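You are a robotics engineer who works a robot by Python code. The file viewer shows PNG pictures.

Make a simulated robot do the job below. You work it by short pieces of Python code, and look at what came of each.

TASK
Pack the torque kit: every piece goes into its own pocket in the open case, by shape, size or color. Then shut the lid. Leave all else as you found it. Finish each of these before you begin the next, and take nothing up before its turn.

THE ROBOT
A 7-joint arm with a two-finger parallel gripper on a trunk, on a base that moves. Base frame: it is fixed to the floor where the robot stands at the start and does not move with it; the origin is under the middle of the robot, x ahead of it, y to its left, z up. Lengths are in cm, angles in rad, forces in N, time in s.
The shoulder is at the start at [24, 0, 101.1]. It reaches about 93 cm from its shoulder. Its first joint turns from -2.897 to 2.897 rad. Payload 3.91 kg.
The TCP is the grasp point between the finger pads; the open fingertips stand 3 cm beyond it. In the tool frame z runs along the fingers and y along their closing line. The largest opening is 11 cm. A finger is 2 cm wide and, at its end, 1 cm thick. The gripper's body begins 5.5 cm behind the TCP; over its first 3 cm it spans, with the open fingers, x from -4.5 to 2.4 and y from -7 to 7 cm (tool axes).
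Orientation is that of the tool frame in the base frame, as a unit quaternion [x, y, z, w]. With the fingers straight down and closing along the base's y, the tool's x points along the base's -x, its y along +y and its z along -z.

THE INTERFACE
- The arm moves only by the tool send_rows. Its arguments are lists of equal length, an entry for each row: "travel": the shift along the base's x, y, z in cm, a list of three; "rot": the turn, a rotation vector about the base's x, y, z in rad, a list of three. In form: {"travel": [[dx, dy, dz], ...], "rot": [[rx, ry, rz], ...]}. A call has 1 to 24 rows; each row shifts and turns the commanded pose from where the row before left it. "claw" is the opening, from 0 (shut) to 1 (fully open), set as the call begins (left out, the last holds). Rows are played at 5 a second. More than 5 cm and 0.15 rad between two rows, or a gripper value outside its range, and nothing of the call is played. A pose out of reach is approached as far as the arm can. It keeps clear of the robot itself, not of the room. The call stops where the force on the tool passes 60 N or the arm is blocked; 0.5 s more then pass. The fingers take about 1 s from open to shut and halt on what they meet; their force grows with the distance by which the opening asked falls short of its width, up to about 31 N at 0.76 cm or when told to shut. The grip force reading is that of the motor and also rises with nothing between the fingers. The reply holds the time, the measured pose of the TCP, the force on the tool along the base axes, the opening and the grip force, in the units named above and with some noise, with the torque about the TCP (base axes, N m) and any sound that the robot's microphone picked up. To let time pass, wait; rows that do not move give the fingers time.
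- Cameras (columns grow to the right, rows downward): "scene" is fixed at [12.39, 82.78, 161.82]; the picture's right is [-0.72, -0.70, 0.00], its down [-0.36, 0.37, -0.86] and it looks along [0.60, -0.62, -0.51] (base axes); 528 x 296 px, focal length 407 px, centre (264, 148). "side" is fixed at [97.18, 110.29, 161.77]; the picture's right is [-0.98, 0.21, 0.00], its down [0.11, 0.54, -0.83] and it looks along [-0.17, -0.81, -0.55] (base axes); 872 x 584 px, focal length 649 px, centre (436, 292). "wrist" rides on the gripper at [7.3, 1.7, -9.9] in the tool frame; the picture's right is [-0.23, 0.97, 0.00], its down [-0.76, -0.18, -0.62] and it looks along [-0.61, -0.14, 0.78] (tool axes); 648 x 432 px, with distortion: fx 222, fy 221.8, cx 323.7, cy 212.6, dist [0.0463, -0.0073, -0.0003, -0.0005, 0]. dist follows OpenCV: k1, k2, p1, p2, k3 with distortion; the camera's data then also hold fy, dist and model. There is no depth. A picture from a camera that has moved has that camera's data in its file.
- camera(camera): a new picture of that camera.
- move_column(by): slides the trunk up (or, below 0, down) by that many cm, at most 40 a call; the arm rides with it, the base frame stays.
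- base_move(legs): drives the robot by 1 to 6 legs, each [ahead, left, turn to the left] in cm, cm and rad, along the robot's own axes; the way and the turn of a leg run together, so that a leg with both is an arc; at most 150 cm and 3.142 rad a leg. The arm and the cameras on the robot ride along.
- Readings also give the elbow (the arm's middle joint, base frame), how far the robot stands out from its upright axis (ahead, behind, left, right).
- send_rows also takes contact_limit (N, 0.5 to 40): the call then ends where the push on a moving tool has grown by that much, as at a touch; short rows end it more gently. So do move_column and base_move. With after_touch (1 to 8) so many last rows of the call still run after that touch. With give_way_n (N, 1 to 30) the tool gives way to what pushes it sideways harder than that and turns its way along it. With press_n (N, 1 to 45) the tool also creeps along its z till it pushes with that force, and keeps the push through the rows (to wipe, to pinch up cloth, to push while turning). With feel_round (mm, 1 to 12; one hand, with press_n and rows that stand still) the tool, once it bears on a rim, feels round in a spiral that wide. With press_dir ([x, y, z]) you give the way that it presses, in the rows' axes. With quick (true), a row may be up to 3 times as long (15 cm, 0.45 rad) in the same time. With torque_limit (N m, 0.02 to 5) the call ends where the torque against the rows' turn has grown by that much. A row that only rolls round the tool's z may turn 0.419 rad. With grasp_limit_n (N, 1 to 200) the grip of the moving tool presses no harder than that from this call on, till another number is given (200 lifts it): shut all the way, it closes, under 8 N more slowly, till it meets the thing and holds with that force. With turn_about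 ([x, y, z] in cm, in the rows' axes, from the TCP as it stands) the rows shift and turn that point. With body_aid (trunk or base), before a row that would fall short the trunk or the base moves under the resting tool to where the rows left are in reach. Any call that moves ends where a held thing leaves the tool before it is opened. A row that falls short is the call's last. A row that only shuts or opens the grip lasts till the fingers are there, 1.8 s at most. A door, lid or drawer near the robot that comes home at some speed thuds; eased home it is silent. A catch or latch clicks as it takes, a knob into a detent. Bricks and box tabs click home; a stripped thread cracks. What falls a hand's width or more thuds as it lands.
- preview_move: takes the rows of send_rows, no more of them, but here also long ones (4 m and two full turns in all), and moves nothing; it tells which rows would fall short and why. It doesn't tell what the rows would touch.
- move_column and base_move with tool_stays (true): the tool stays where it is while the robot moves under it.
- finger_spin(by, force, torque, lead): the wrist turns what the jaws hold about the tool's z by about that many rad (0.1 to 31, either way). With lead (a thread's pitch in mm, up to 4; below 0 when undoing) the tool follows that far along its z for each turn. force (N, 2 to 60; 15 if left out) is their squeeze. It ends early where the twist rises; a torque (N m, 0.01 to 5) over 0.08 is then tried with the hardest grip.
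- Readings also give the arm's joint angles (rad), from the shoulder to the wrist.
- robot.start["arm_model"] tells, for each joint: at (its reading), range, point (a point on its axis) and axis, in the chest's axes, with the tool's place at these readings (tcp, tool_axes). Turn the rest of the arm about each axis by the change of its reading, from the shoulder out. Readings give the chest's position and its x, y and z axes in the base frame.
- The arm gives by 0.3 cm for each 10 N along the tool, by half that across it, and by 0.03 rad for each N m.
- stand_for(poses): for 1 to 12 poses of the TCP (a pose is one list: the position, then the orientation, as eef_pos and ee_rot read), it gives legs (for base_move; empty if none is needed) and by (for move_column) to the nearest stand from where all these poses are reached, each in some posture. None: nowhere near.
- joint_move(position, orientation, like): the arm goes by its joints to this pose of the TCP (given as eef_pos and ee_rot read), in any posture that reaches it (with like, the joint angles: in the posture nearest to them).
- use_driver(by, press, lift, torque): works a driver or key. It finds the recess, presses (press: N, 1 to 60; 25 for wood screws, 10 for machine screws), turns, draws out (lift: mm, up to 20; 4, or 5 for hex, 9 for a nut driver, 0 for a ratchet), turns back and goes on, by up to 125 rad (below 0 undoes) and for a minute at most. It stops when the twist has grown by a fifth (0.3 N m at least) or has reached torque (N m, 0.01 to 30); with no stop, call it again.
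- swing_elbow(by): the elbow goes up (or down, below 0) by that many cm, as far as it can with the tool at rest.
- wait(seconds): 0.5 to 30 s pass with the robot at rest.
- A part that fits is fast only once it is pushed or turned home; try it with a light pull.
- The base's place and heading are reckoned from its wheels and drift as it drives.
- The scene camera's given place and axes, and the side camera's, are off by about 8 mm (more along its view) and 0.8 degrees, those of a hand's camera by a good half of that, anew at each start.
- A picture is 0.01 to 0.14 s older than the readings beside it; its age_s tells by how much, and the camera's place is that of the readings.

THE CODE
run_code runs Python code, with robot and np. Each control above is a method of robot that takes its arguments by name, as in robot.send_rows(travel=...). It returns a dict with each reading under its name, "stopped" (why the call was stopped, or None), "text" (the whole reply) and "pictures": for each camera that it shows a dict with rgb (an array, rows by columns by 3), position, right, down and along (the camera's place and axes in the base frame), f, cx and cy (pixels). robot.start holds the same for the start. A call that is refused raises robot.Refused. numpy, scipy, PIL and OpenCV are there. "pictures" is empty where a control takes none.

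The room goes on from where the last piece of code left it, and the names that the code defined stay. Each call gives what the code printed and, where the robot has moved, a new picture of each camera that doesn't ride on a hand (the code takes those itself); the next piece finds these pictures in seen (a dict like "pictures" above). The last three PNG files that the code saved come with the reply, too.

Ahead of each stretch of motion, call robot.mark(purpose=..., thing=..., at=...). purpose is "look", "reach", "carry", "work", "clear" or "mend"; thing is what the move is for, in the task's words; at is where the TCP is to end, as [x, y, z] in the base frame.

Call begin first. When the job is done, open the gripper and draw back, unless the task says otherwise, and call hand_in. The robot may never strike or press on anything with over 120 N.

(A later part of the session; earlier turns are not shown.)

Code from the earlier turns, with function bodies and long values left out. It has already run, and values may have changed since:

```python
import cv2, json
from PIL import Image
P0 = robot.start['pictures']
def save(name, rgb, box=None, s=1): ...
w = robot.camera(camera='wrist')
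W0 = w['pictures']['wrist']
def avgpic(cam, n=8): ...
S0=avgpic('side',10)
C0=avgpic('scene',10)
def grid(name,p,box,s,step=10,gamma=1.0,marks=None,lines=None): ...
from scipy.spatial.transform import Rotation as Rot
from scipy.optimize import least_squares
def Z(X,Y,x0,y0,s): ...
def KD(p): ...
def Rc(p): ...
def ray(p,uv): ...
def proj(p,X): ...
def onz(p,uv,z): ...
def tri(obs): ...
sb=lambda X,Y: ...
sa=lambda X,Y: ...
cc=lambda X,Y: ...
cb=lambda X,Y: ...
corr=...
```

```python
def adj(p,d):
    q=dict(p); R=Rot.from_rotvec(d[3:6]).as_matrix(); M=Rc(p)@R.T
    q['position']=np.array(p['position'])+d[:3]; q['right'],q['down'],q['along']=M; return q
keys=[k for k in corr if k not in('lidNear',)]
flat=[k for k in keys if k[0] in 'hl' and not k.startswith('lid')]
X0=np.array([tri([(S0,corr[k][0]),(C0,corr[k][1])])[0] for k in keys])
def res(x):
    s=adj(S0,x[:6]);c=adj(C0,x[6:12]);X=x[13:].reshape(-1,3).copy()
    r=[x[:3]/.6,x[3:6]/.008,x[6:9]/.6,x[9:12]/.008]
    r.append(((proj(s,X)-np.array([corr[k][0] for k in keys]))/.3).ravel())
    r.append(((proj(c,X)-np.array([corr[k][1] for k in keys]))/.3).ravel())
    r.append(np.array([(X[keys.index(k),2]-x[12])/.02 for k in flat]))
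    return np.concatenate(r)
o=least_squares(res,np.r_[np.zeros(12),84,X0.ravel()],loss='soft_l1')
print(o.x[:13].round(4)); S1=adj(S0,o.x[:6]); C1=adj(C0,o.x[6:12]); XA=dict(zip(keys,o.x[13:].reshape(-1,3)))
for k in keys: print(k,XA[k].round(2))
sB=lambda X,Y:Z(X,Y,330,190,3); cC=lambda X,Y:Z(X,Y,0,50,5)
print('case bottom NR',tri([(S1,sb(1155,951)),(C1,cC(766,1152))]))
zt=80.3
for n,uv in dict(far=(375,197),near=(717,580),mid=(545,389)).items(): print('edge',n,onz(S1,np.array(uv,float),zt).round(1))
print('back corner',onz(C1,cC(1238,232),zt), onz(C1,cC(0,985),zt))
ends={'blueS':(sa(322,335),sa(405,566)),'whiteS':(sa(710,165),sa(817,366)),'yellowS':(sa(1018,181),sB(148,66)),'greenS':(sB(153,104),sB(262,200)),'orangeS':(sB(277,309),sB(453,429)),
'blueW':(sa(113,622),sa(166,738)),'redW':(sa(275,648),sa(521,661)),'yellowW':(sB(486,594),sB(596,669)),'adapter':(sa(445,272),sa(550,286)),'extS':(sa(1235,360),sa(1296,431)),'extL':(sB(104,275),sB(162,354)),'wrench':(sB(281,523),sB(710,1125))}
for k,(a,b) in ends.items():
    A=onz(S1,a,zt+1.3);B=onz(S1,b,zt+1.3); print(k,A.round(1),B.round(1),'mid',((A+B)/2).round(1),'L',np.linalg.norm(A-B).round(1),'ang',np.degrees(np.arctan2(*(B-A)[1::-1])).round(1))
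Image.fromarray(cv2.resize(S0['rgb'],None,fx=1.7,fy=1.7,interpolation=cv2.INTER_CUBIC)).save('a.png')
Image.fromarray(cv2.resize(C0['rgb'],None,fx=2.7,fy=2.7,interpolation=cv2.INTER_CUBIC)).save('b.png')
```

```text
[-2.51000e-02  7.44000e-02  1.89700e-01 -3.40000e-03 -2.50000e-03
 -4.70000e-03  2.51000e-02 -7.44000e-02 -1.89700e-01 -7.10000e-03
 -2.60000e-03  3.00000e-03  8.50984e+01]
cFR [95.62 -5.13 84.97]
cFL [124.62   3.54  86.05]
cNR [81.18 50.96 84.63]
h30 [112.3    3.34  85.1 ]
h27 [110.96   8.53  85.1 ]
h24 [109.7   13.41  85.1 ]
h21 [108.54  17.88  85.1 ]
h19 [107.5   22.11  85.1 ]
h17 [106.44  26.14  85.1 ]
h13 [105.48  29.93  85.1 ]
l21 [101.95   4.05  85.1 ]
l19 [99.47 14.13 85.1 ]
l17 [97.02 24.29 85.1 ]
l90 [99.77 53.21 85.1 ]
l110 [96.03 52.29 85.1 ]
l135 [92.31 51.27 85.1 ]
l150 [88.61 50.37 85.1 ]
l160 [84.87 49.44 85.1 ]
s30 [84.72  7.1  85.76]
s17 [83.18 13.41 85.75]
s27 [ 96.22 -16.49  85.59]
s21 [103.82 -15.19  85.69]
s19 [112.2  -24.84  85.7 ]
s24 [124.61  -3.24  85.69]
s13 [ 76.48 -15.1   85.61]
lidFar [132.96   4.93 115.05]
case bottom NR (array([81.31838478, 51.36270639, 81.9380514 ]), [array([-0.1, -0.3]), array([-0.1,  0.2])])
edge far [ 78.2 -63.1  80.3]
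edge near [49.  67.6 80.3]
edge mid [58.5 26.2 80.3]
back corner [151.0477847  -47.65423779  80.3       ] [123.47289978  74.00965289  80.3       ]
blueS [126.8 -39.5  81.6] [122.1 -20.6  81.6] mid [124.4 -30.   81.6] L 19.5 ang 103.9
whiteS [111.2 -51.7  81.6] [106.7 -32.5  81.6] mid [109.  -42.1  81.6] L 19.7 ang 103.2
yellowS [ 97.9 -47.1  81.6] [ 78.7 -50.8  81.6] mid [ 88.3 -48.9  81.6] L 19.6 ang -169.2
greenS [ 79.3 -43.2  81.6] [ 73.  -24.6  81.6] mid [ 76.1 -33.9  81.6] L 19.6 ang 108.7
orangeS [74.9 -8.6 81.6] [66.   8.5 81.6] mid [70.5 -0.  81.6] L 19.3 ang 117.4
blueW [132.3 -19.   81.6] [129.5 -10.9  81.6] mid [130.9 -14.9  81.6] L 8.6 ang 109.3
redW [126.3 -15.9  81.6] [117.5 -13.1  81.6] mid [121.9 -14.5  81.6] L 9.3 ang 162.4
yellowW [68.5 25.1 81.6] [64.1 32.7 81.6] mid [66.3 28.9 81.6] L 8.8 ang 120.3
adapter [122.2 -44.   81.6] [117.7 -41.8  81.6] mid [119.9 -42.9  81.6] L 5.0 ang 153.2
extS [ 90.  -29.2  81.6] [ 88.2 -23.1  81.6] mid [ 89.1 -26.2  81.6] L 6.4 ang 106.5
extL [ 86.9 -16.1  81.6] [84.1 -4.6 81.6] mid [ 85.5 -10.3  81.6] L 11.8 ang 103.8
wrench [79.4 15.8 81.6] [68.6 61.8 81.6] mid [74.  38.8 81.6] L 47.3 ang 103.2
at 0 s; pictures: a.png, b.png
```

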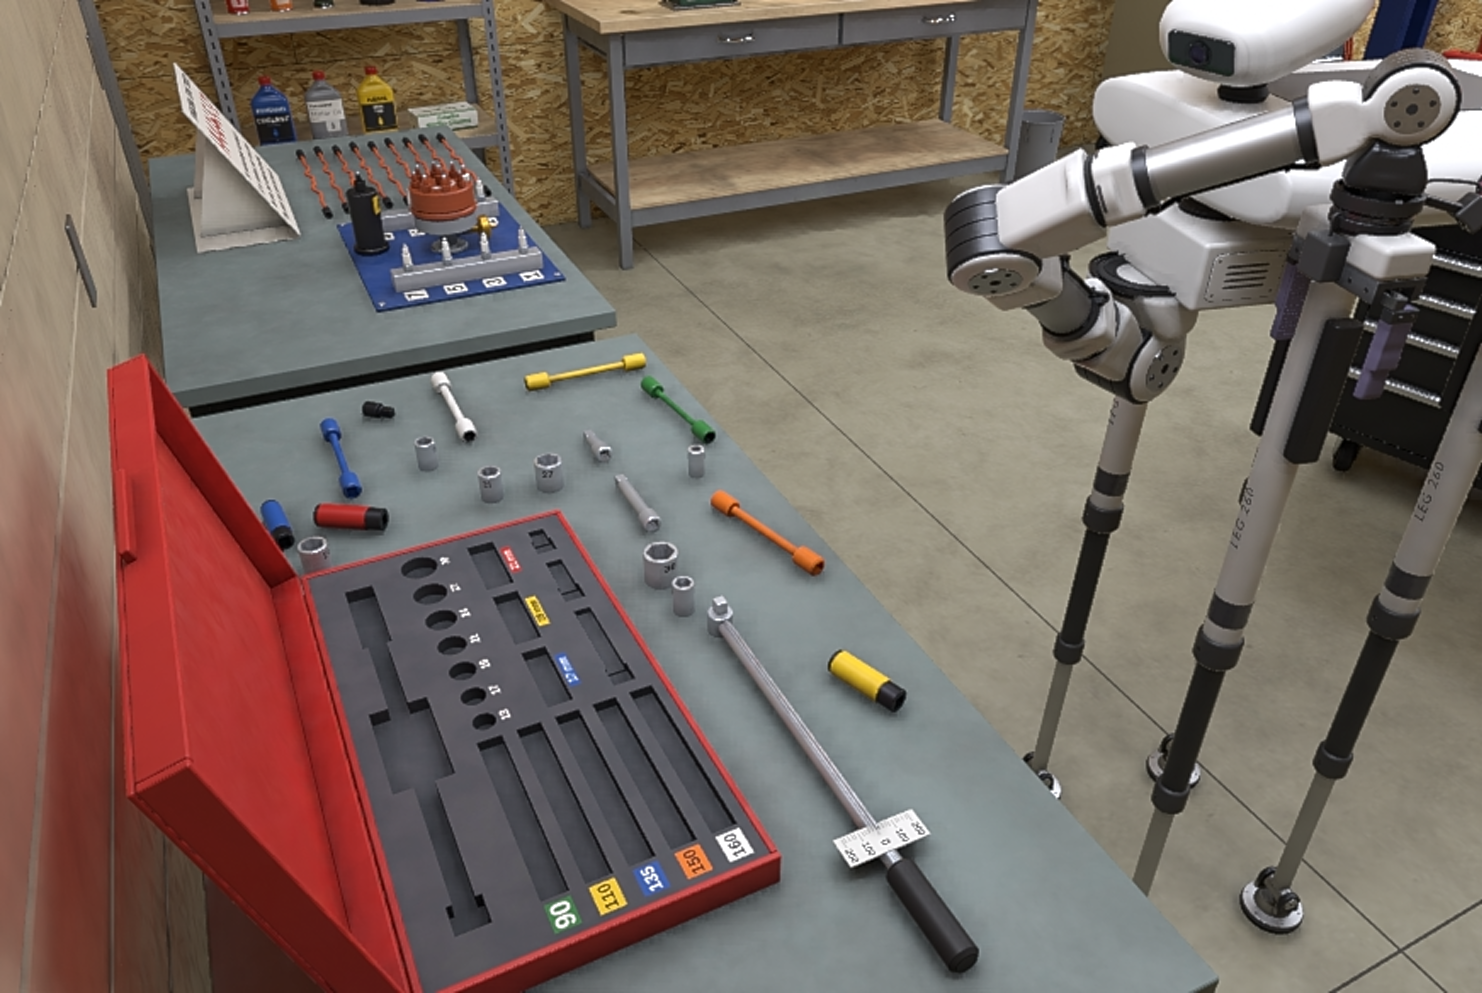

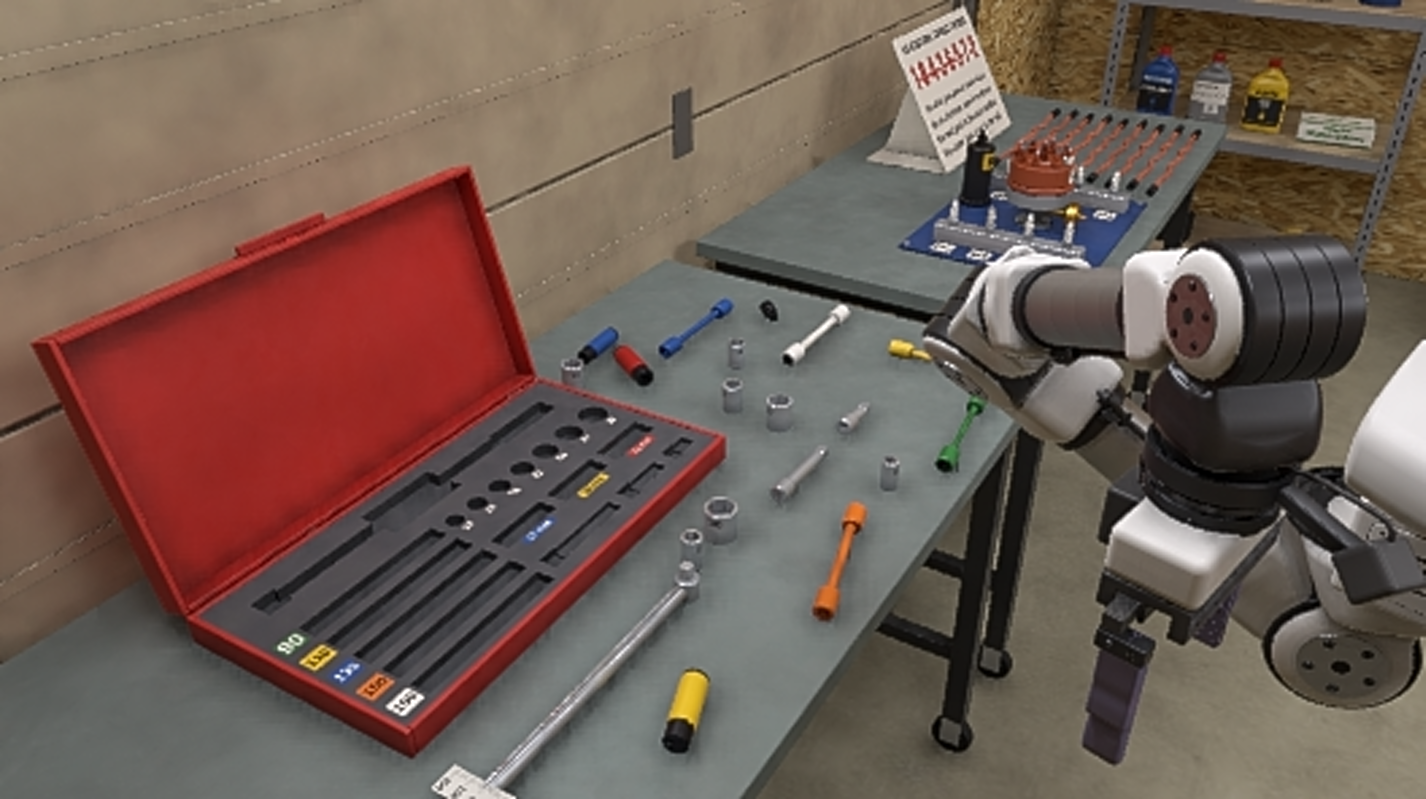

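```python
for n,uv in dict(A=(748,535),B=(690,452),C=(611,463)).items(): print(n,onz(S1,np.array(uv,float),1.5).round(1))
# table legs
for uv in [(352,272),(368,245)]: print('tleg',onz(C1,np.array(uv,float),2).round(1))
def Rdown(yaw,tilt=0):
    return Rot.from_rotvec([0,0,yaw])*Rot.from_quat([0,1,0,0])
def pose(p,yaw): return list(map(float,p))+list(map(float,Rdown(yaw).as_quat()))
ps=[pose((130.9,-14.9,85),.33-1.57),pose((119.9,-42.9,85),1.1-1.57),pose((88.3,-48.9,85),.2),pose((113,29,87),.25-1.57),pose((102,41.7,88),.25-1.57),pose((73,43,85),-1.3),pose((66.3,28.9,85),-1.),pose((124.6,-3.2,87),0)]
r=robot.stand_for(poses=ps); print(r['text'])
r=robot.stand_for(poses=ps[2:7]); print(r['text'])
r=robot.stand_for(poses=ps[:3]); print(r['text'])
grid('a.png',S0,(540,0,872,584),2.2,step=20,gamma=.8)
```

```text
A [-14.   15.6   1.5]
B [-14.4 -16.3   1.5]
C [ 12.7 -17.5   1.5]
tleg [ 82.5 -54.2   2. ]
tleg [ 87.1 -76.8   2. ]
legs: [[52.5, -15.0, 0.0], [0.0, 0.0, 0.262]]
by: 0.0
legs: [[45.0, 0.0, 0.0]]
by: 0.0
legs: [[52.5, -15.0, 0.0], [0.0, 0.0, 0.262]]
by: 0.0
at 0 s; pictures: scene, side, a.png
```

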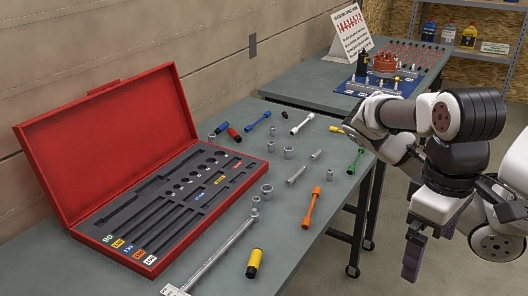

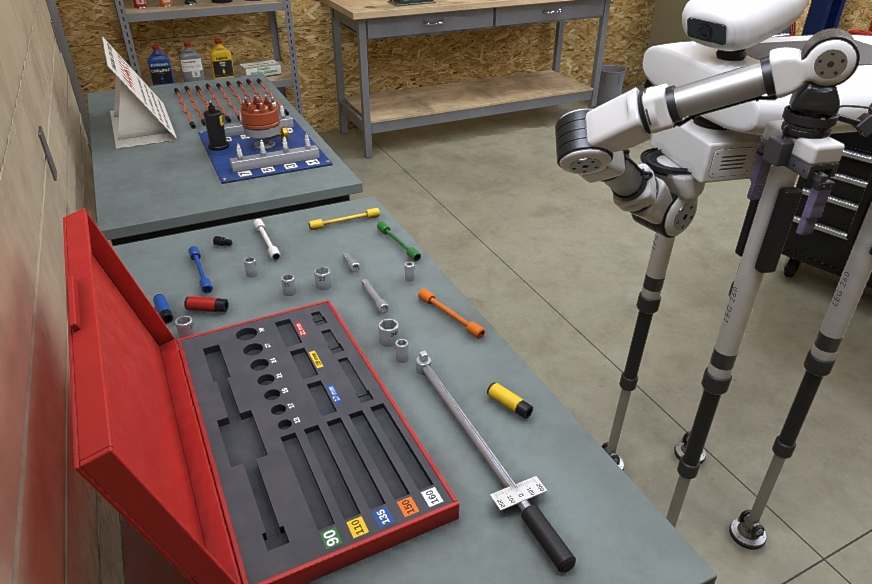

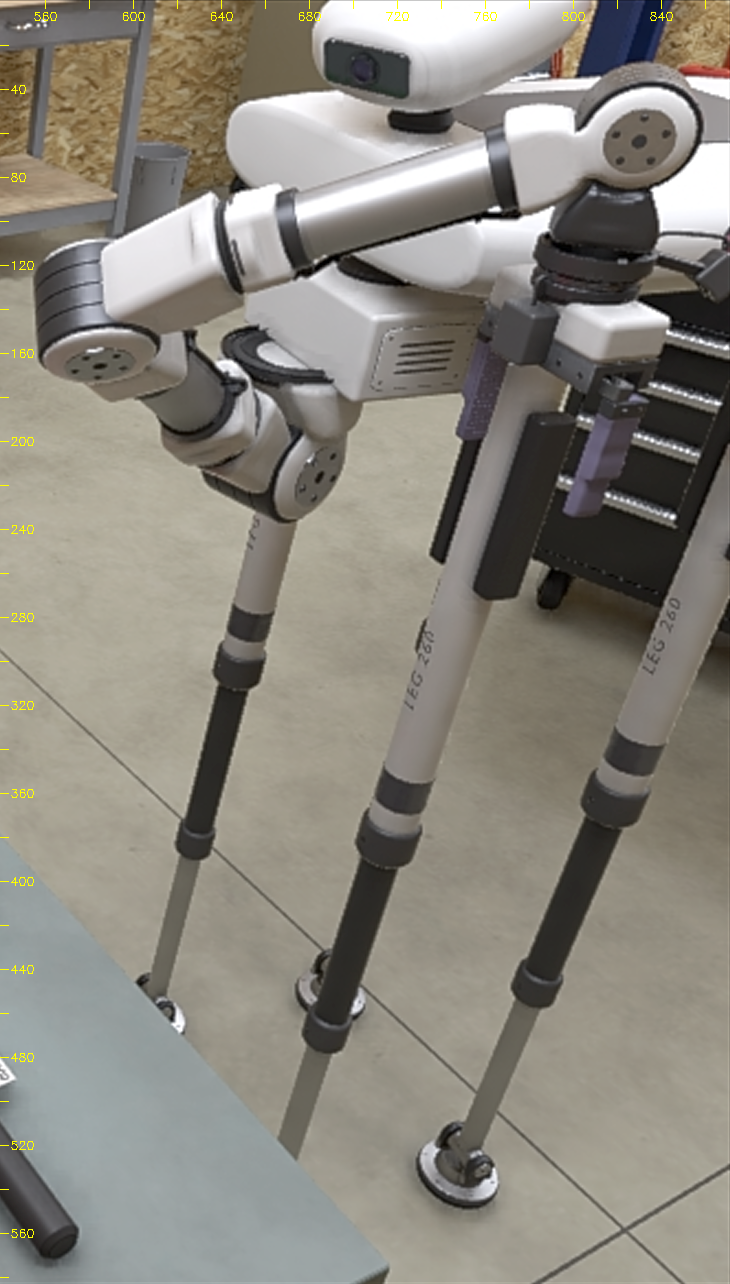

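```python
AM=robot.start['arm_model']
Q0=np.array(AM['at']);AX=np.array(AM['axis'],float);AX/=np.linalg.norm(AX,axis=1)[:,None];PT=np.array(AM['point'],float);RNG=np.array(AM['range'])
TA=np.array(AM['tool_axes'],float).T
def fk(q):
    R=np.eye(3);t=np.zeros(3);pts=[];axs=[]
    for i in range(7):
        pts.append(R@PT[i]+t);axs.append(R@AX[i])
        Ri=Rot.from_rotvec(AX[i]*(q[i]-Q0[i])).as_matrix()
        t=t+R@(PT[i]-Ri@PT[i]);R=R@Ri
    return R@np.array(AM['tcp'])+t,R@TA,np.array(pts),np.array(axs)
p,R,pts,axs=fk(np.zeros(7));print(p.round(1),R.round(2),pts.round(1),axs.round(2),sep='\n')
cur=np.array(robot.start['eef_pos'])
for tgt,yaw in [((84,0,88),0),((90,0,88),0),((94,0,88),0),((90,0,88),1.57),((90,0,88),-1.57),((50,0,85),1.57),((46,0,85),-1.57),((44,-15,85),-1.57)]:
    r=robot.preview_move(travel=[list(np.array([55,20,110])-cur),list(np.array(tgt)-[55,20,110])],rot=[[0,0,yaw/2]]*2); print(tgt,yaw,r['text'])
print(r.keys())
```

```text
[ 10.    0.  -92.5]
[[-1. -0. -0.]
 [-0.  1.  0.]
 [ 0.  0. -1.]]
[[ 10.    0.   10. ]
 [ 10.    0.    0. ]
 [ 10.   -0.  -10.8]
 [ 13.5  -0.  -36. ]
 [ 10.    0.  -47.5]
 [ 10.    0.  -72. ]
 [ 10.    0.  -79. ]]
[[ 0.  0. -1.]
 [-0. -1.  0.]
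 [-0.  0. -1.]
 [-0. -1. -0.]
 [-0.  0. -1.]
 [-0. -1. -0.]
 [-0.  0. -1.]]
(84, 0, 88) 0 every row is in reach
(90, 0, 88) 0 every row is in reach
(94, 0, 88) 0 every row is in reach
(90, 0, 88) 1.57 would fall short: row 2 (row 2: joint 6, 7 at its end (1 is at the shoulder); short by 27.1 cm and 0.454 rad; another posture of the arm reaches the last pose; with body_aid the robot looks for a place from which the rows are in reach)
(90, 0, 88) -1.57 every row is in reach
(50, 0, 85) 1.57 would fall short: row 2 (row 2: joint 6, 7 at its end (1 is at the shoulder); short by 7.0 cm and 0.157 rad; the last pose is in reach with the trunk moved by -5.0 cm; with body_aid the robot looks for a place from which the rows are in reach)
(46, 0, 85) -1.57 would fall short: row 2 (row 2: joint 4 at its end (1 is at the shoulder); short by 8.8 cm and 0.192 rad; the last pose is in reach with the trunk moved by -15.0 cm; with body_aid the robot looks for a place from which the rows are in reach)
(44, -15, 85) -1.57 would fall short: row 2 (row 2: joint 4 at its end (1 is at the shoulder); short by 14.5 cm and 0.262 rad; the last pose is in reach with the trunk moved by -10.0 cm; with body_aid the robot looks for a place from which the rows are in reach)
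dict_keys(['stopped', 'text', 'would fall short', 'pictures'])
at 0 s; pictures: scene, side
```

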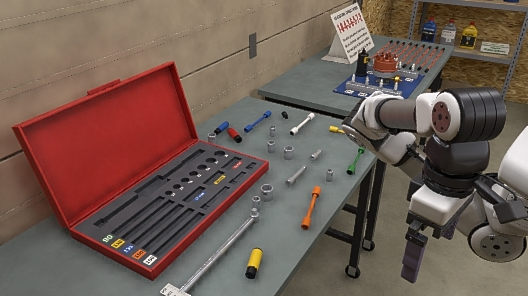

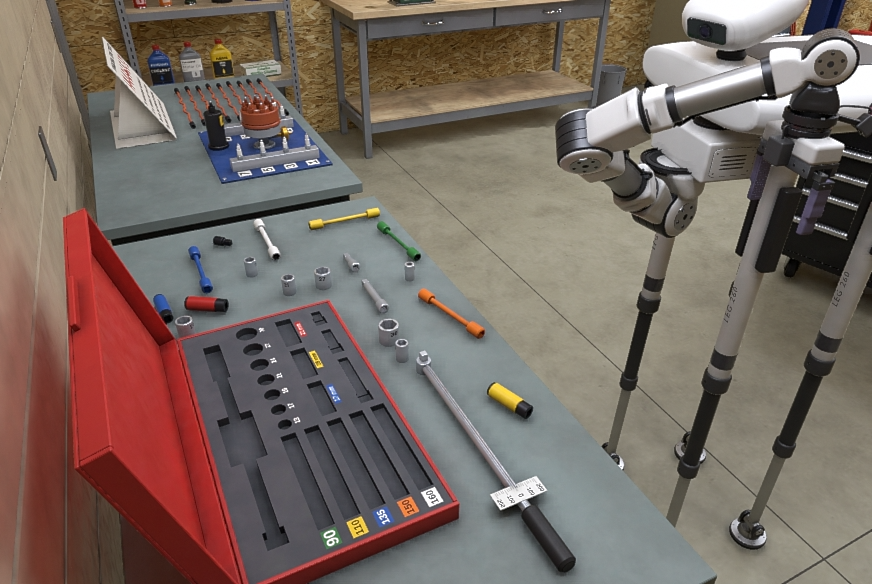

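```python
W0=avgpic('wrist',8)
fp=[]
for sy in(-1,1):
    for sx in(-1,1): fp.append([sx*1,sy*5.5,3])
Rt=Rot.from_quat(robot.start['ee_rot']).as_matrix()
uv=proj(W0,np.array(fp)@Rt.T+cur);print(uv)
grid('a.png',W0,(160,170,280,280),9,gamma=.6,marks=uv)
grid('b.png',W0,(390,135,530,255),8,gamma=.6,marks=uv)
def ortho(p,org,ang,z,box,s=20):
    # box in local (a,b): a along ang, b to the left. picture: right = -b, up = +a
    a0,a1,b0,b1=box
    A,B=np.meshgrid(np.arange(a1,a0,-1/s),np.arange(b1,b0,-1/s),indexing='ij')
    c,sn=np.cos(ang),np.sin(ang)
    X=np.stack([org[0]+A*c-B*sn,org[1]+A*sn+B*c,np.full_like(A,z)],-1)
    uv=proj(p,X.reshape(-1,3)).reshape(A.shape+(2,)).astype(np.float32)
    return cv2.remap(p['rgb'],uv[...,0],uv[...,1],cv2.INTER_CUBIC)
def ogrid(im,box,s,gamma=.7,step=1,lines=None,lab=2):
    a0,a1,b0,b1=box
    im=np.ascontiguousarray((255*(im/255.)**gamma).astype(np.uint8))
    for a in np.arange(np.ceil(a0),a1,step):
        Y=int(round((a1-a)*s));cv2.line(im,(0,Y),(8,Y),(255,255,0),1)
        if a%lab==0:cv2.putText(im,'%g'%a,(10,Y+4),0,.4,(255,255,0),1)
    for b in np.arange(np.ceil(b0),b1,step):
        X=int(round((b1-b)*s));cv2.line(im,(X,0),(X,8),(255,255,0),1)
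        if b%lab==0:cv2.putText(im,'%g'%b,(X-8,20),0,.4,(255,255,0),1)
    for L in lines or []:
        L=np.array(L);cv2.polylines(im,[np.round(np.c_[(b1-L[:,1])*s,(a1-L[:,0])*s]*16).astype(np.int32)],False,(0,255,0),1,cv2.LINE_AA,4)
    return im
d=XA['h13']-XA['h30'];ang0=np.arctan2(d[1],d[0])-np.pi/2;print(ang0)
box=(-2,32,-2,61)
Image.fromarray(ogrid(ortho(S1,XA['cFR'],ang0,85.1,box,25),box,25)).save('c.png')
```

```text
[[253.63704398 206.45115574]
 [241.02183969 183.27348229]
 [409.32621022 176.11831622]
 [409.75835509 147.37870334]]
0.25100449682420023
at 0 s; pictures: a.png, b.png, c.png
```

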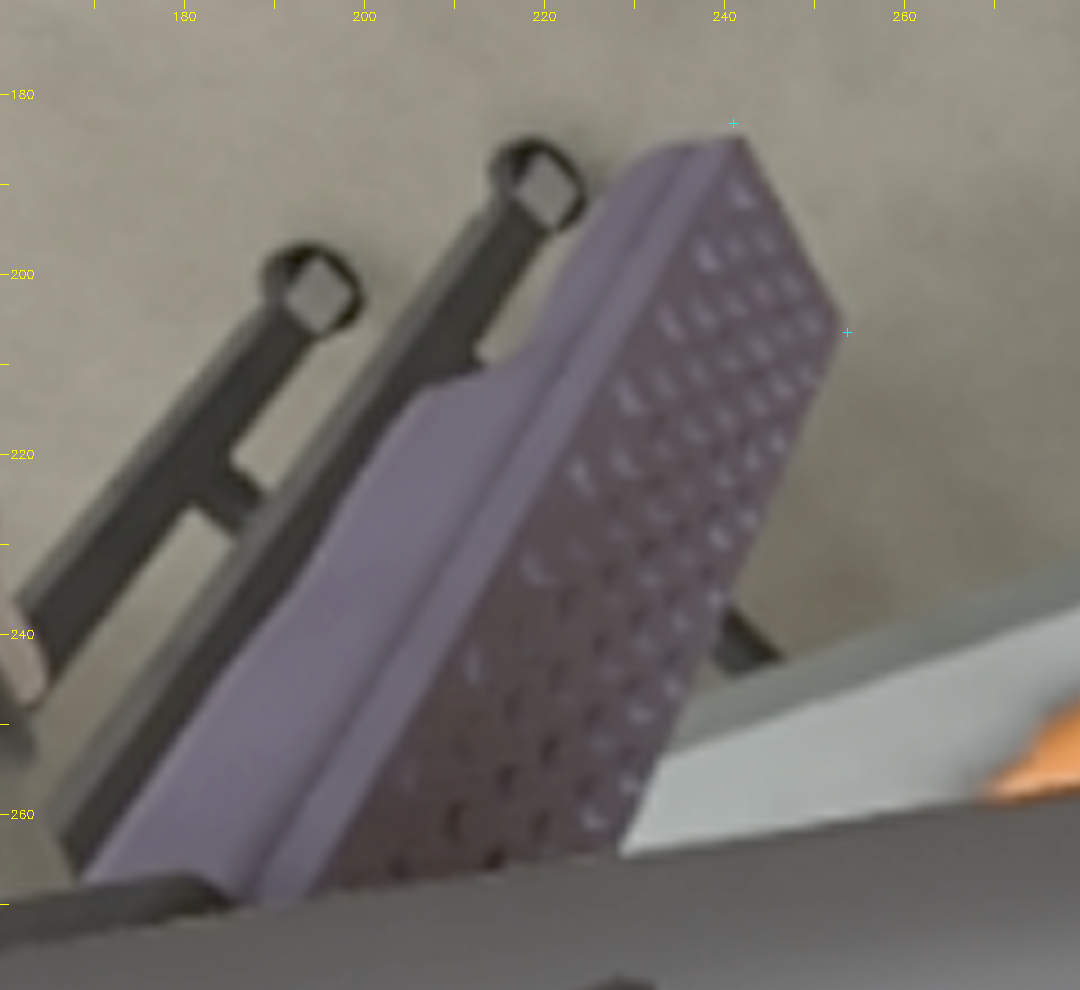

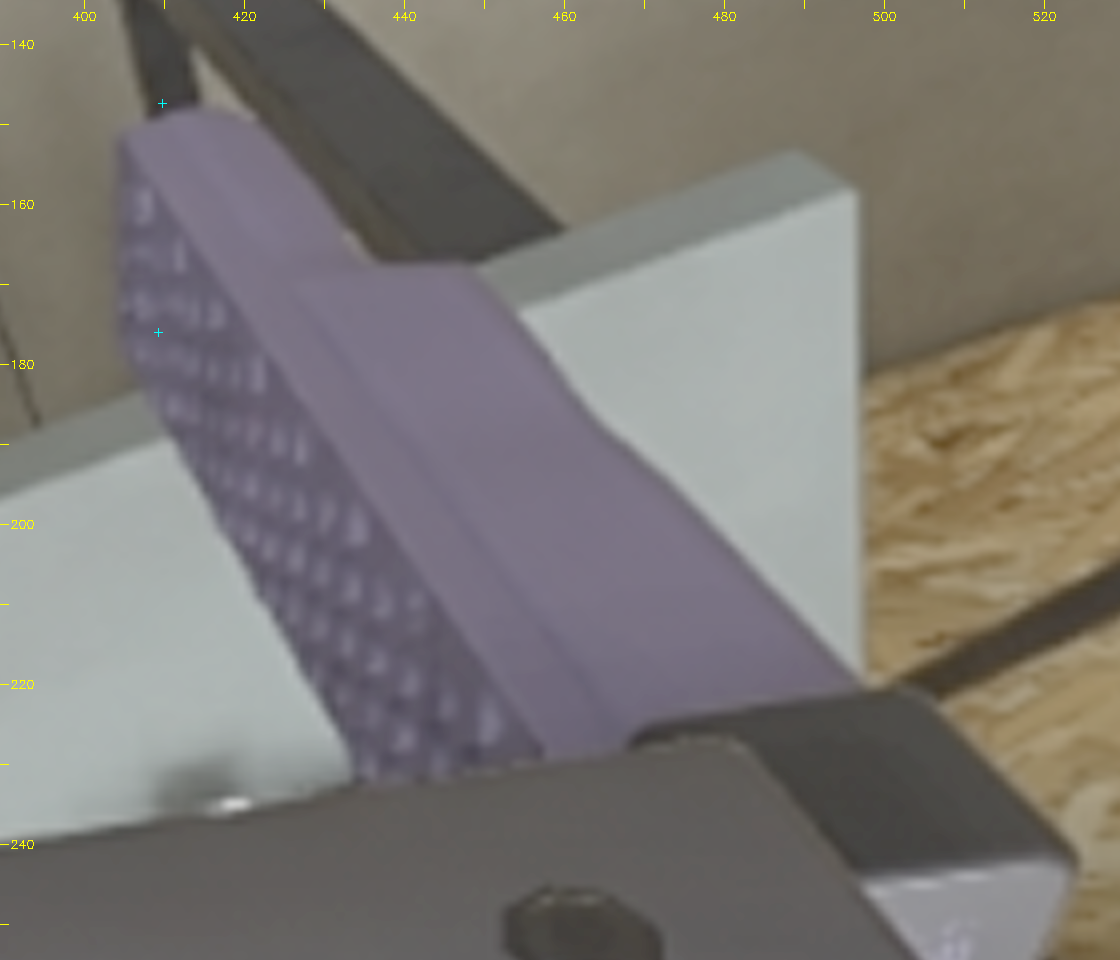

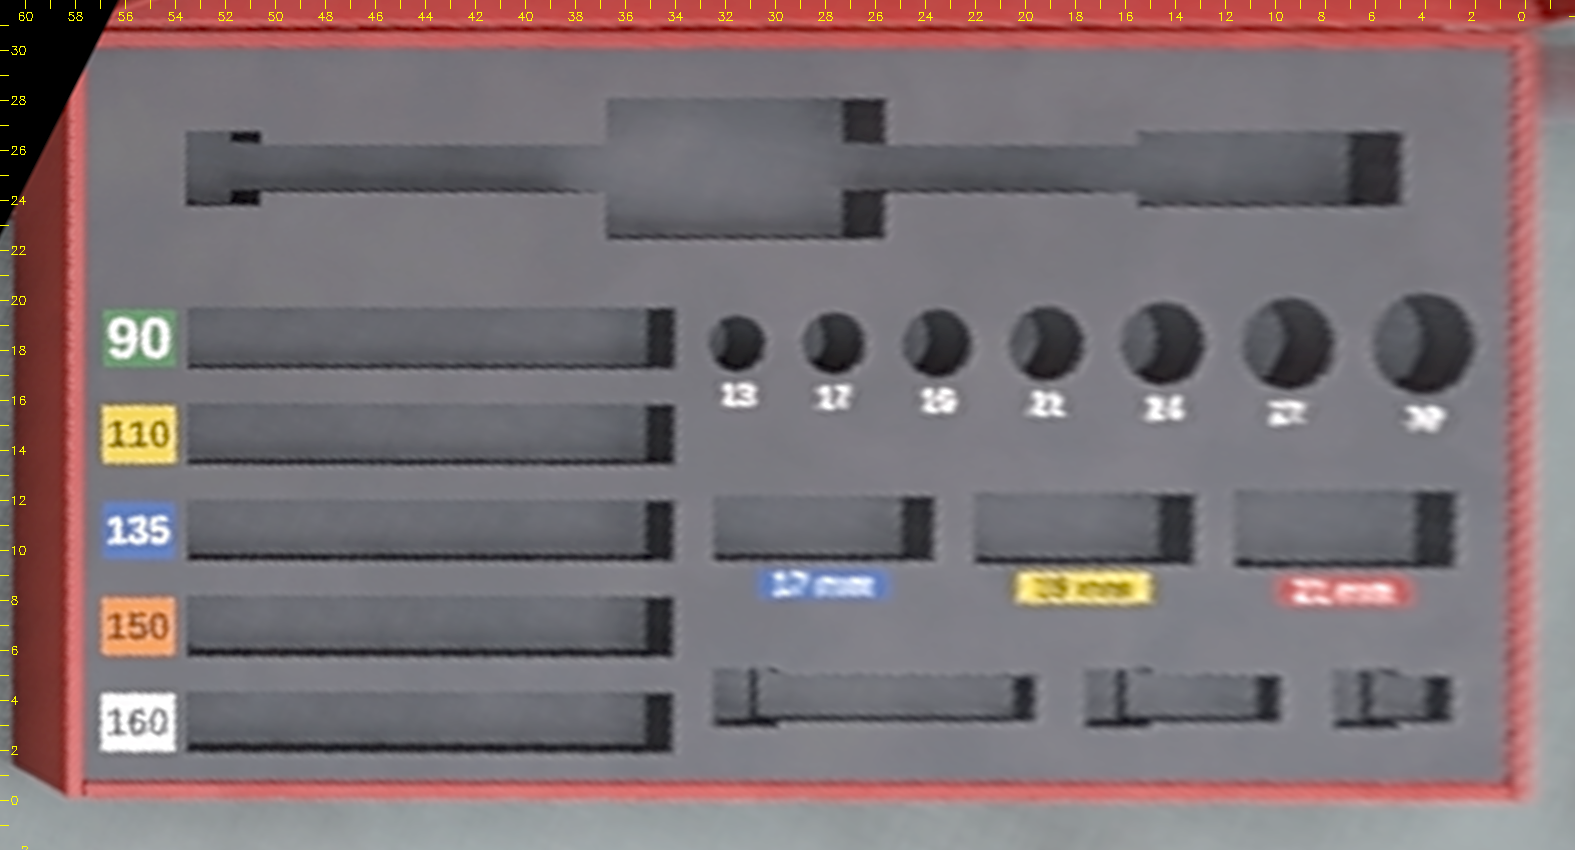

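```python
import time
TH=0.22; U=np.array([np.cos(TH),np.sin(TH)]); V=np.array([-np.sin(TH),np.cos(TH)])
ST=dict(robot.start); LOG=[]
def upd(r):
    if 'eef_pos' in r: ST.update({k:v for k,v in r.items() if k!='pictures'}); LOG.append({k:v for k,v in r.items() if k!='pictures'})
    return r
def P(): return np.array(ST['eef_pos'],float)
def RT(): return Rot.from_quat(ST['ee_rot'])
def yawof(R=None):
    M=(R if R is not None else RT()).as_matrix(); return np.arctan2(-M[1,0],-M[0,0])
def brief(r=None):
    z=RT().as_matrix()[:,2]
    print('t',ST['time'],'p',P(),'yaw %.4f'%yawof(),'tilt',z[:2].round(4),'w',ST['gripper_width'],'gf',ST['gripper_force'],'F',ST['force'],'T',ST['ft_torque'],'\n   elbow',ST['elbow'],'q',ST['joint angles'],'chest',ST['chest position'],'stopped',ST['stopped'])
    if r is not None:
        ex=[l for l in r['text'].split('\n') if l.split(':')[0] not in ('time','eef_pos','ee_rot','force','ft_torque','gripper_width','gripper_force','joint angles','elbow','trunk travel left (down, up)','robot x, y, heading','stands out','chest position','chest axes')]
        if ex: print('   |',ex)
def ik(p,R,q,chest=None,axes=None,it=100):
    chest=np.array(ST['chest position']) if chest is None else chest; A=np.array(ST['chest axes'] if axes is None else axes).T
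    pc=A.T@(np.array(p)-chest);Rc_=A.T@R.as_matrix();q=np.array(q,float)
    for _ in range(it):
        t,Rr,pts,axs=fk(q);e=np.r_[(pc-t)/30,Rot.from_matrix(Rc_@Rr.T).as_rotvec()]
        if np.abs(e).max()<1e-5:break
        J=np.r_[np.cross(axs,t-pts).T/30,axs.T];dq=J.T@np.linalg.solve(J@J.T+1e-3*np.eye(6),e)
        q=np.clip(q+dq*min(1,.3/np.abs(dq).max()),RNG[:,0],RNG[:,1])
    return q,np.abs(e).max(),A@pts[3]+chest
def base_to(xy,h,**kw):
    x,y,th=ST['robot x, y, heading'];dth=h-th;d=np.array(xy)-[x,y]
    a=th+dth/2;k=1 if abs(dth)<1e-6 else (dth/2)/np.sin(dth/2)
    leg=[k*(d@[np.cos(a),np.sin(a)]),k*(d@[-np.sin(a),np.cos(a)]),dth]
    print('leg',np.round(leg,2)); return upd(robot.base_move(legs=[list(map(float,leg))],**kw))
B1=26*U+10*V
robot.mark(purpose='reach',thing='30 mm socket',at=[84.7,7.1,87.3])
r=base_to(B1,TH);print(r['text'])
for tgt,yaw in [((84,16,106),-.45),((84.7,7.1,95),-1.32),((112.3,3.3,92),-1.32),((70.5,0,85),-1.1),((76,-34,85),-1.2),((98,41,90),-1.32)]:
    for q0 in [[0,1.9,-2,1.8,-1.2,1.6,0]]:
        q,e,el=ik(tgt,Rdown(yaw),q0);print(tgt,q.round(2),round(e,4),el.round(0))
```

```text
leg [24.71 12.62  0.22]
time: 2.2
eef_pos: [41.61, 53.58, 119.05]
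ee_rot: [-0.106, 0.994, 0.0, 0.0]
force: [-0.4, 1.0, -0.3]
ft_torque: [0.0, 0.02, -0.01]
gripper_width: 11.0
gripper_force: 0.1
joint angles: [-0.365, 2.129, -0.883, 1.766, -0.81, 2.009, -0.628]
elbow: [69.46, 38.42, 122.21]
trunk travel left (down, up): [-52.6, 15.6]
robot x, y, heading: [22.87, 15.17, 0.205]
stands out: [57.7, 34.0, 40.6, 34.0]
chest position: [36.47, 18.14, 101.11]
chest axes: [[0.9778, 0.2096, -0.0003], [-0.2096, 0.9778, -0.0002], [0.0002, 0.0003, 1.0]]
(84, 16, 106) [ 1.43  1.95 -1.1   1.97 -1.02  1.82 -1.78] 0.0 [ 61.  -9. 116.]
(84.7, 7.1, 95) [ 1.66  2.02 -1.43  2.06 -1.11  1.48 -1.2 ] 0.0 [ 54. -11. 117.]
(112.3, 3.3, 92) [ 0.85  1.86 -1.83  0.79 -1.19  1.59 -1.7 ] 0.0 [ 76.   2. 110.]
(70.5, 0, 85) [ 2.14  2.02 -1.59  2.42 -1.28  1.23 -1.61] 0.0 [ 38. -11. 117.]
(76, -34, 85) [ 1.89  1.88 -1.88  1.28 -1.18  1.38 -2.43] 0.0 [ 46. -15. 111.]
(98, 41, 90) [ 0.6   1.96 -1.74  1.54 -1.17  1.43 -0.73] 0.0 [ 79.  11. 114.]
at 2 s; pictures: scene, side
```

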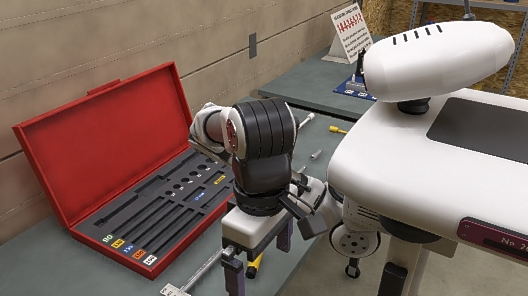

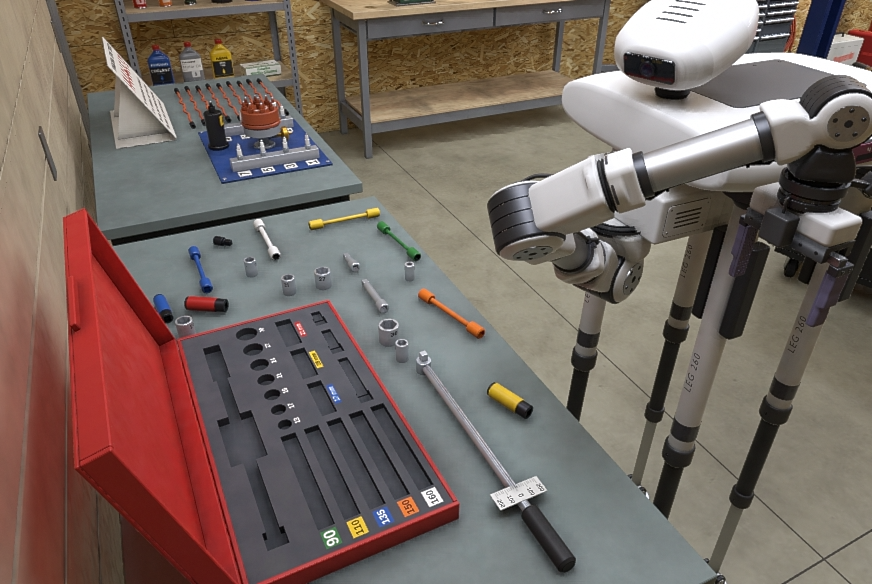

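```python
from scipy.spatial.transform import Slerp
def curve(pts,rad):
    pts=[np.array(p,float) for p in pts];out=[pts[0]]
    rads=rad if np.ndim(rad) else [rad]*(len(pts)-2)
    for i in range(1,len(pts)-1):
        a,b,c=pts[i-1:i+2];la,lc=np.linalg.norm(a-b),np.linalg.norm(c-b)
        if la<1e-6 or lc<1e-6: continue
        rr=rads[i-1]; ra,rc=(rr if np.ndim(rr) else (rr,rr))
        ra=min(ra,la*(1 if i==1 else .5));rc=min(rc,lc*(1 if i==len(pts)-2 else .5))
        A=b+(a-b)/la*ra;C=b+(c-b)/lc*rc
        for t in np.linspace(0,1,25): out.append((1-t)**2*A+2*t*(1-t)*b+t*t*C)
    out.append(pts[-1]);out=np.array(out)
    s=np.r_[0,np.cumsum(np.linalg.norm(np.diff(out,axis=0),axis=1))]
    return out,s
CY=[0.21]   # unwrapped yaw
def cyaw():
    y=yawof();y+=2*np.pi*np.round((CY[0]-y)/(2*np.pi));CY[0]=y;return y
def plan(wps,yaw=None,rad=8,vmax=4.7,acc=1.5,rw=(0,1),Rend=None,wmax=.14):
    p0=P();R0=RT();y0=cyaw();yaw=y0 if yaw is None else yaw
    C,s=curve([p0]+list(wps),rad);L=max(s[-1],1e-6)
    E0=Rdown(y0).inv()*R0; E1=Rot.identity() if Rend is None else Rdown(yaw).inv()*Rend
    dE=(E0.inv()*E1).as_rotvec()
    def at(u):
        p=np.array([np.interp(u*L,s,C[:,k]) for k in range(3)])
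        g=np.clip((u-rw[0])/(rw[1]-rw[0]),0,1)
        return p,Rdown(y0+g*(yaw-y0))*E0*Rot.from_rotvec(dE*g)
    us=np.linspace(0,1,401);ang=np.hypot(yaw-y0,np.linalg.norm(dE))
    g=np.clip((us-rw[0])/(rw[1]-rw[0]),0,1)
    dm=np.maximum(np.diff(us)*L,np.diff(g)*ang*vmax/wmax);m=np.r_[0,np.cumsum(dm)];M=m[-1]
    for n in range(1,200):
        k=np.arange(n);v=np.minimum(vmax,acc*np.minimum(k+.7,n-k-.3))
        if v.sum()>=M:break
    uu=np.interp(np.r_[0,np.cumsum(v)]/v.sum()*M,m,us);uu[-1]=1
    PR=[at(u) for u in uu]
    tr=[list(map(float,PR[i+1][0]-PR[i][0])) for i in range(n)]
    ro=[list(map(float,(PR[i+1][1]*PR[i][1].inv()).as_rotvec())) for i in range(n)]
    return tr,ro,yaw
def check(tr,ro):
    k=int(np.ceil(len(tr)/24))
    T=[list(np.sum(tr[i:i+k],0)) for i in range(0,len(tr),k)]
    Rr=[]
    for i in range(0,len(ro),k):
        R=Rot.identity()
        for x in ro[i:i+k]:R=Rot.from_rotvec(x)*R
        Rr.append(list(R.as_rotvec()))
    return robot.preview_move(travel=T,rot=Rr)['text']
def go(wps,yaw=None,claw=None,dry=False,rad=8,vmax=4.7,acc=1.5,rw=(0,1),Rend=None,quiet=False,**kw):
    tr,ro,yaw=plan(wps,yaw,rad,vmax,acc,rw,Rend)
    t=check(tr,ro)
    if dry or 'every row' not in t:
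        print(len(tr),'rows:',t)
        if dry:return
        raise RuntimeError('out of reach')
    if claw is not None:kw['claw']=float(claw/11)
    for i in range(0,len(tr),24):
        r=upd(robot.send_rows(travel=tr[i:i+24],rot=ro[i:i+24],**kw))
        if r['stopped']:break
    CY[0]=yaw if not r['stopped'] else CY[0]
    if not quiet or r['stopped']: print(len(tr),'rows',end=' ');brief(r)
    return r
SH=[]
def shot(tag,n=3):
    p=avgpic('wrist',n);p['P']=P();p['R']=RT();p['w']=ST['gripper_width'];p['tag']=tag;SH.append(p);return p
robot.mark(purpose='reach',thing='30 mm socket',at=[84.7,7.1,87.3])
r=go([(72,48,114),(86,27,105)],yaw=-.45,rad=25,claw=6.2)
w=shot('way1');save('a.png',w['rgb'],(0,0,648,330),2.4)
print(w['position'],w['P'],w['R'].inv().apply(w['position']-w['P']))
```

```text
15 rows t 5.6 p [ 85.9   26.65 104.82] yaw -0.4497 tilt [-0.0009 -0.0039] w 6.25 gf 0.1 F [-0.6, 0.0, -0.2] T [0.01, 0.0, 0.04] 
   elbow [69.75, -3.76, 114.96] q [1.105, 1.92, -1.14, 1.922, -1.08, 1.827, -1.522] chest [36.48, 18.15, 101.17] stopped None
   | ["joints allow a turn about the tool's z of: [1.222, -1.571]"]
[ 80.16  31.44 114.78] [ 85.9   26.65 104.82] [ 7.24262032  1.77975253 -9.97347642]
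at 6 s; pictures: scene, side, a.png
```

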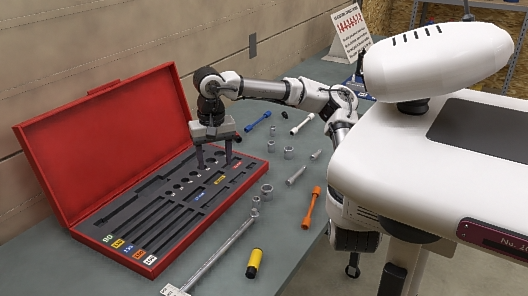

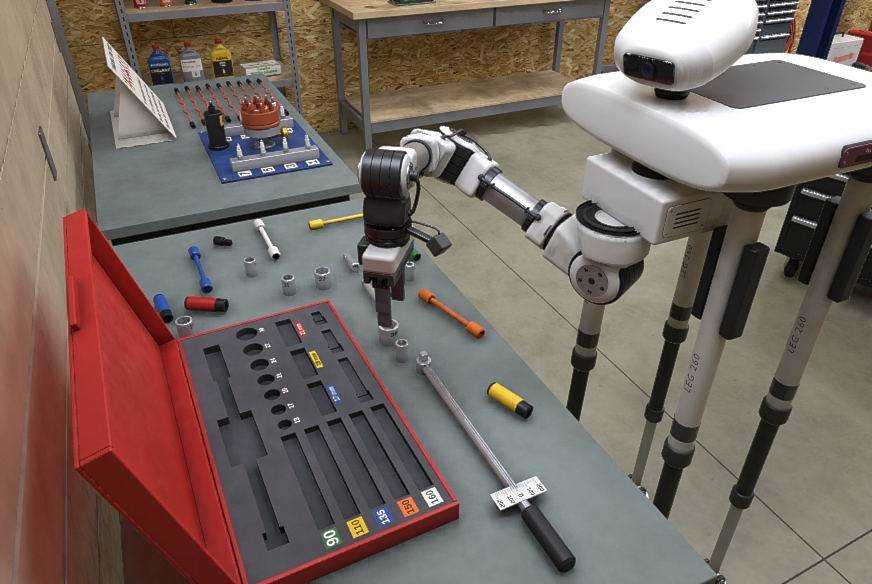

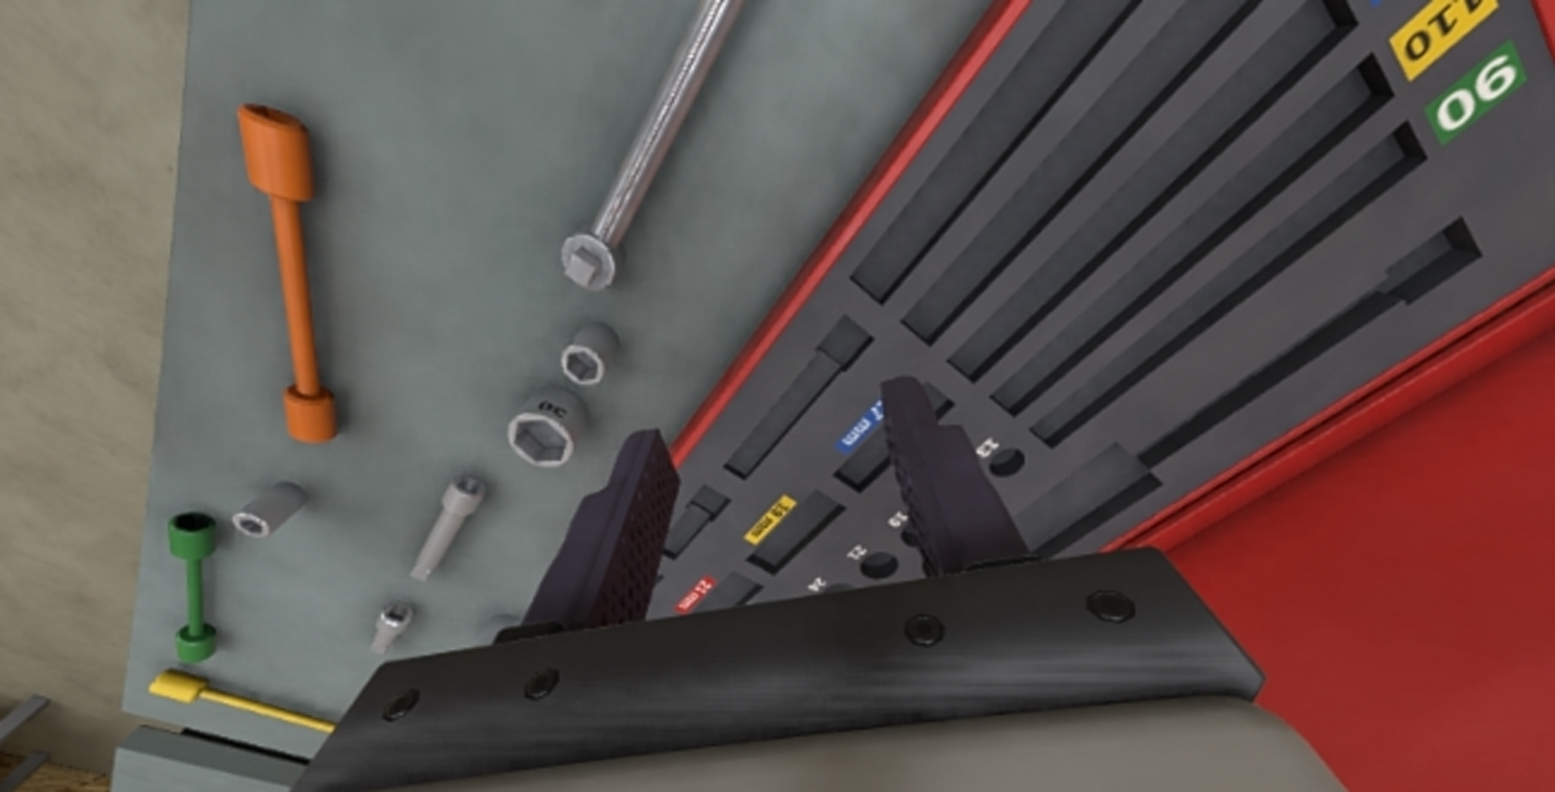

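```python
for i in range(5):
    r=robot.camera(camera='wrist');p=r['pictures']['wrist'];print(p['position'],p['right'],p['along'],p['age_s'])
print(r['text'],r['taken'])
print(LOG[-1]['text'])
t,Rr,_,_=fk(np.array(ST['joint angles']));A=np.array(ST['chest axes']).T;print(A@t+ST['chest position'])
```

```text
[ 80.16  31.44 114.78] [ 0.6307  0.776  -0.0024] [ 0.4825 -0.3946 -0.7819] 0.036
[ 80.16  31.44 114.78] [ 0.6307  0.776  -0.0024] [ 0.4825 -0.3946 -0.7819] 0.036
[ 80.16  31.44 114.78] [ 0.6307  0.776  -0.0024] [ 0.4825 -0.3946 -0.7819] 0.036
[ 80.16  31.44 114.78] [ 0.6307  0.776  -0.0024] [ 0.4825 -0.3946 -0.7819] 0.036
[ 80.16  31.44 114.78] [ 0.6307  0.776  -0.0024] [ 0.4825 -0.3946 -0.7819] 0.036
taken 
time: 5.6
eef_pos: [85.9, 26.65, 104.82]
ee_rot: [0.223, 0.975, -0.002, 0.0]
force: [-0.6, 0.0, -0.2]
ft_torque: [0.01, 0.0, 0.04]
gripper_width: 6.25
gripper_force: 0.1
joint angles: [1.105, 1.92, -1.14, 1.922, -1.08, 1.827, -1.522]
elbow: [69.75, -3.76, 114.96]
joints allow a turn about the tool's z of: [1.222, -1.571]
trunk travel left (down, up): [-52.6, 15.6]
robot x, y, heading: [22.92, 15.2, 0.205]
stands out: [69.5, 34.0, 34.0, 35.3]
chest position: [36.48, 18.15, 101.17]
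chest axes: [[0.9778, 0.2097, -0.0002], [-0.2097, 0.9778, 0.0], [0.0002, 0.0, 1.0]]
[ 85.94343454  26.70556501 104.99933267]
at 6 s; pictures: none, as the robot has not moved
```

```python
w1=SH[-1]
wz=lambda X,Y:Z(X,Y,0,0,2.4)
print('s30',onz(w1,wz(541,438),85.6),'s17',onz(w1,wz(583,363),85.6),'h13',onz(w1,wz(1007,462),85.1),'l90',onz(w1,wz(1475,92),85.1))
for k,uv in [('s30',wz(541,438)),('s17',wz(583,363)),('h13',wz(1007,462)),('l90',wz(1475,92))]:
    print(k,tri([(w1,uv),(S1,corr[k][0]),(C1,corr[k][1])]))
r=go([(85.2,12,100),(84.7,7.1,95)],yaw=-1.32,rad=8)
w=shot('s30 hover',1);save('a.png',w['rgb'],(0,0,648,330),2.4)
print(w['position'],w['P'],w['R'].inv().apply(w['position']-w['P']))
a=robot.camera(camera='wrist')['pictures']['wrist']['rgb'];print(np.abs(a.astype(int)-w['rgb']).mean())
```

```text
s30 [84.30387109  8.88357492 85.6       ] s17 [82.83290812 14.9047103  85.6       ] h13 [104.77910115  30.79412699  85.1       ] l90 [99.45833781 53.47504188 85.1       ]
s30 (array([84.48037084,  8.03476163, 86.04210978]), [array([-3.5,  5.4]), array([1.8, 1.2]), array([-1.6,  1.5])])
s17 (array([82.93003878, 14.32923686, 86.10000314]), [array([-3.1,  4.6]), array([2. , 1.3]), array([-1.6,  0.7])])
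h13 (array([105.0910119 ,  30.42625026,  85.30165994]), [array([-1. ,  3.2]), array([2.4, 0.9]), array([-0.8,  0.4])])
l90 (array([99.59100383, 53.3333466 , 85.24527287]), [array([-0.4,  2.5]), array([ 1.2, -0.2]), array([-0.2,  0.3])])
9 rows t 7.7 p [84.83  7.57 95.11] yaw -1.3226 tilt [0.0018 0.0088] w 6.25 gf 0.1 F [0.2, -0.4, -0.1] T [0.02, 0.01, -0.02] 
   elbow [56.18, -13.53, 109.73] q [1.599, 1.789, -1.295, 2.058, -1.243, 1.7, -1.096] chest [36.55, 18.09, 101.12] stopped None
   | ["joints allow a turn about the tool's z of: [1.222, -1.92]"]
[ 84.6   15.02 105.16] [84.83  7.57 95.11] [ 7.35909037  1.64573779 -9.98465002]
1.3738604538180155
at 8 s; pictures: scene, side, a.png
```

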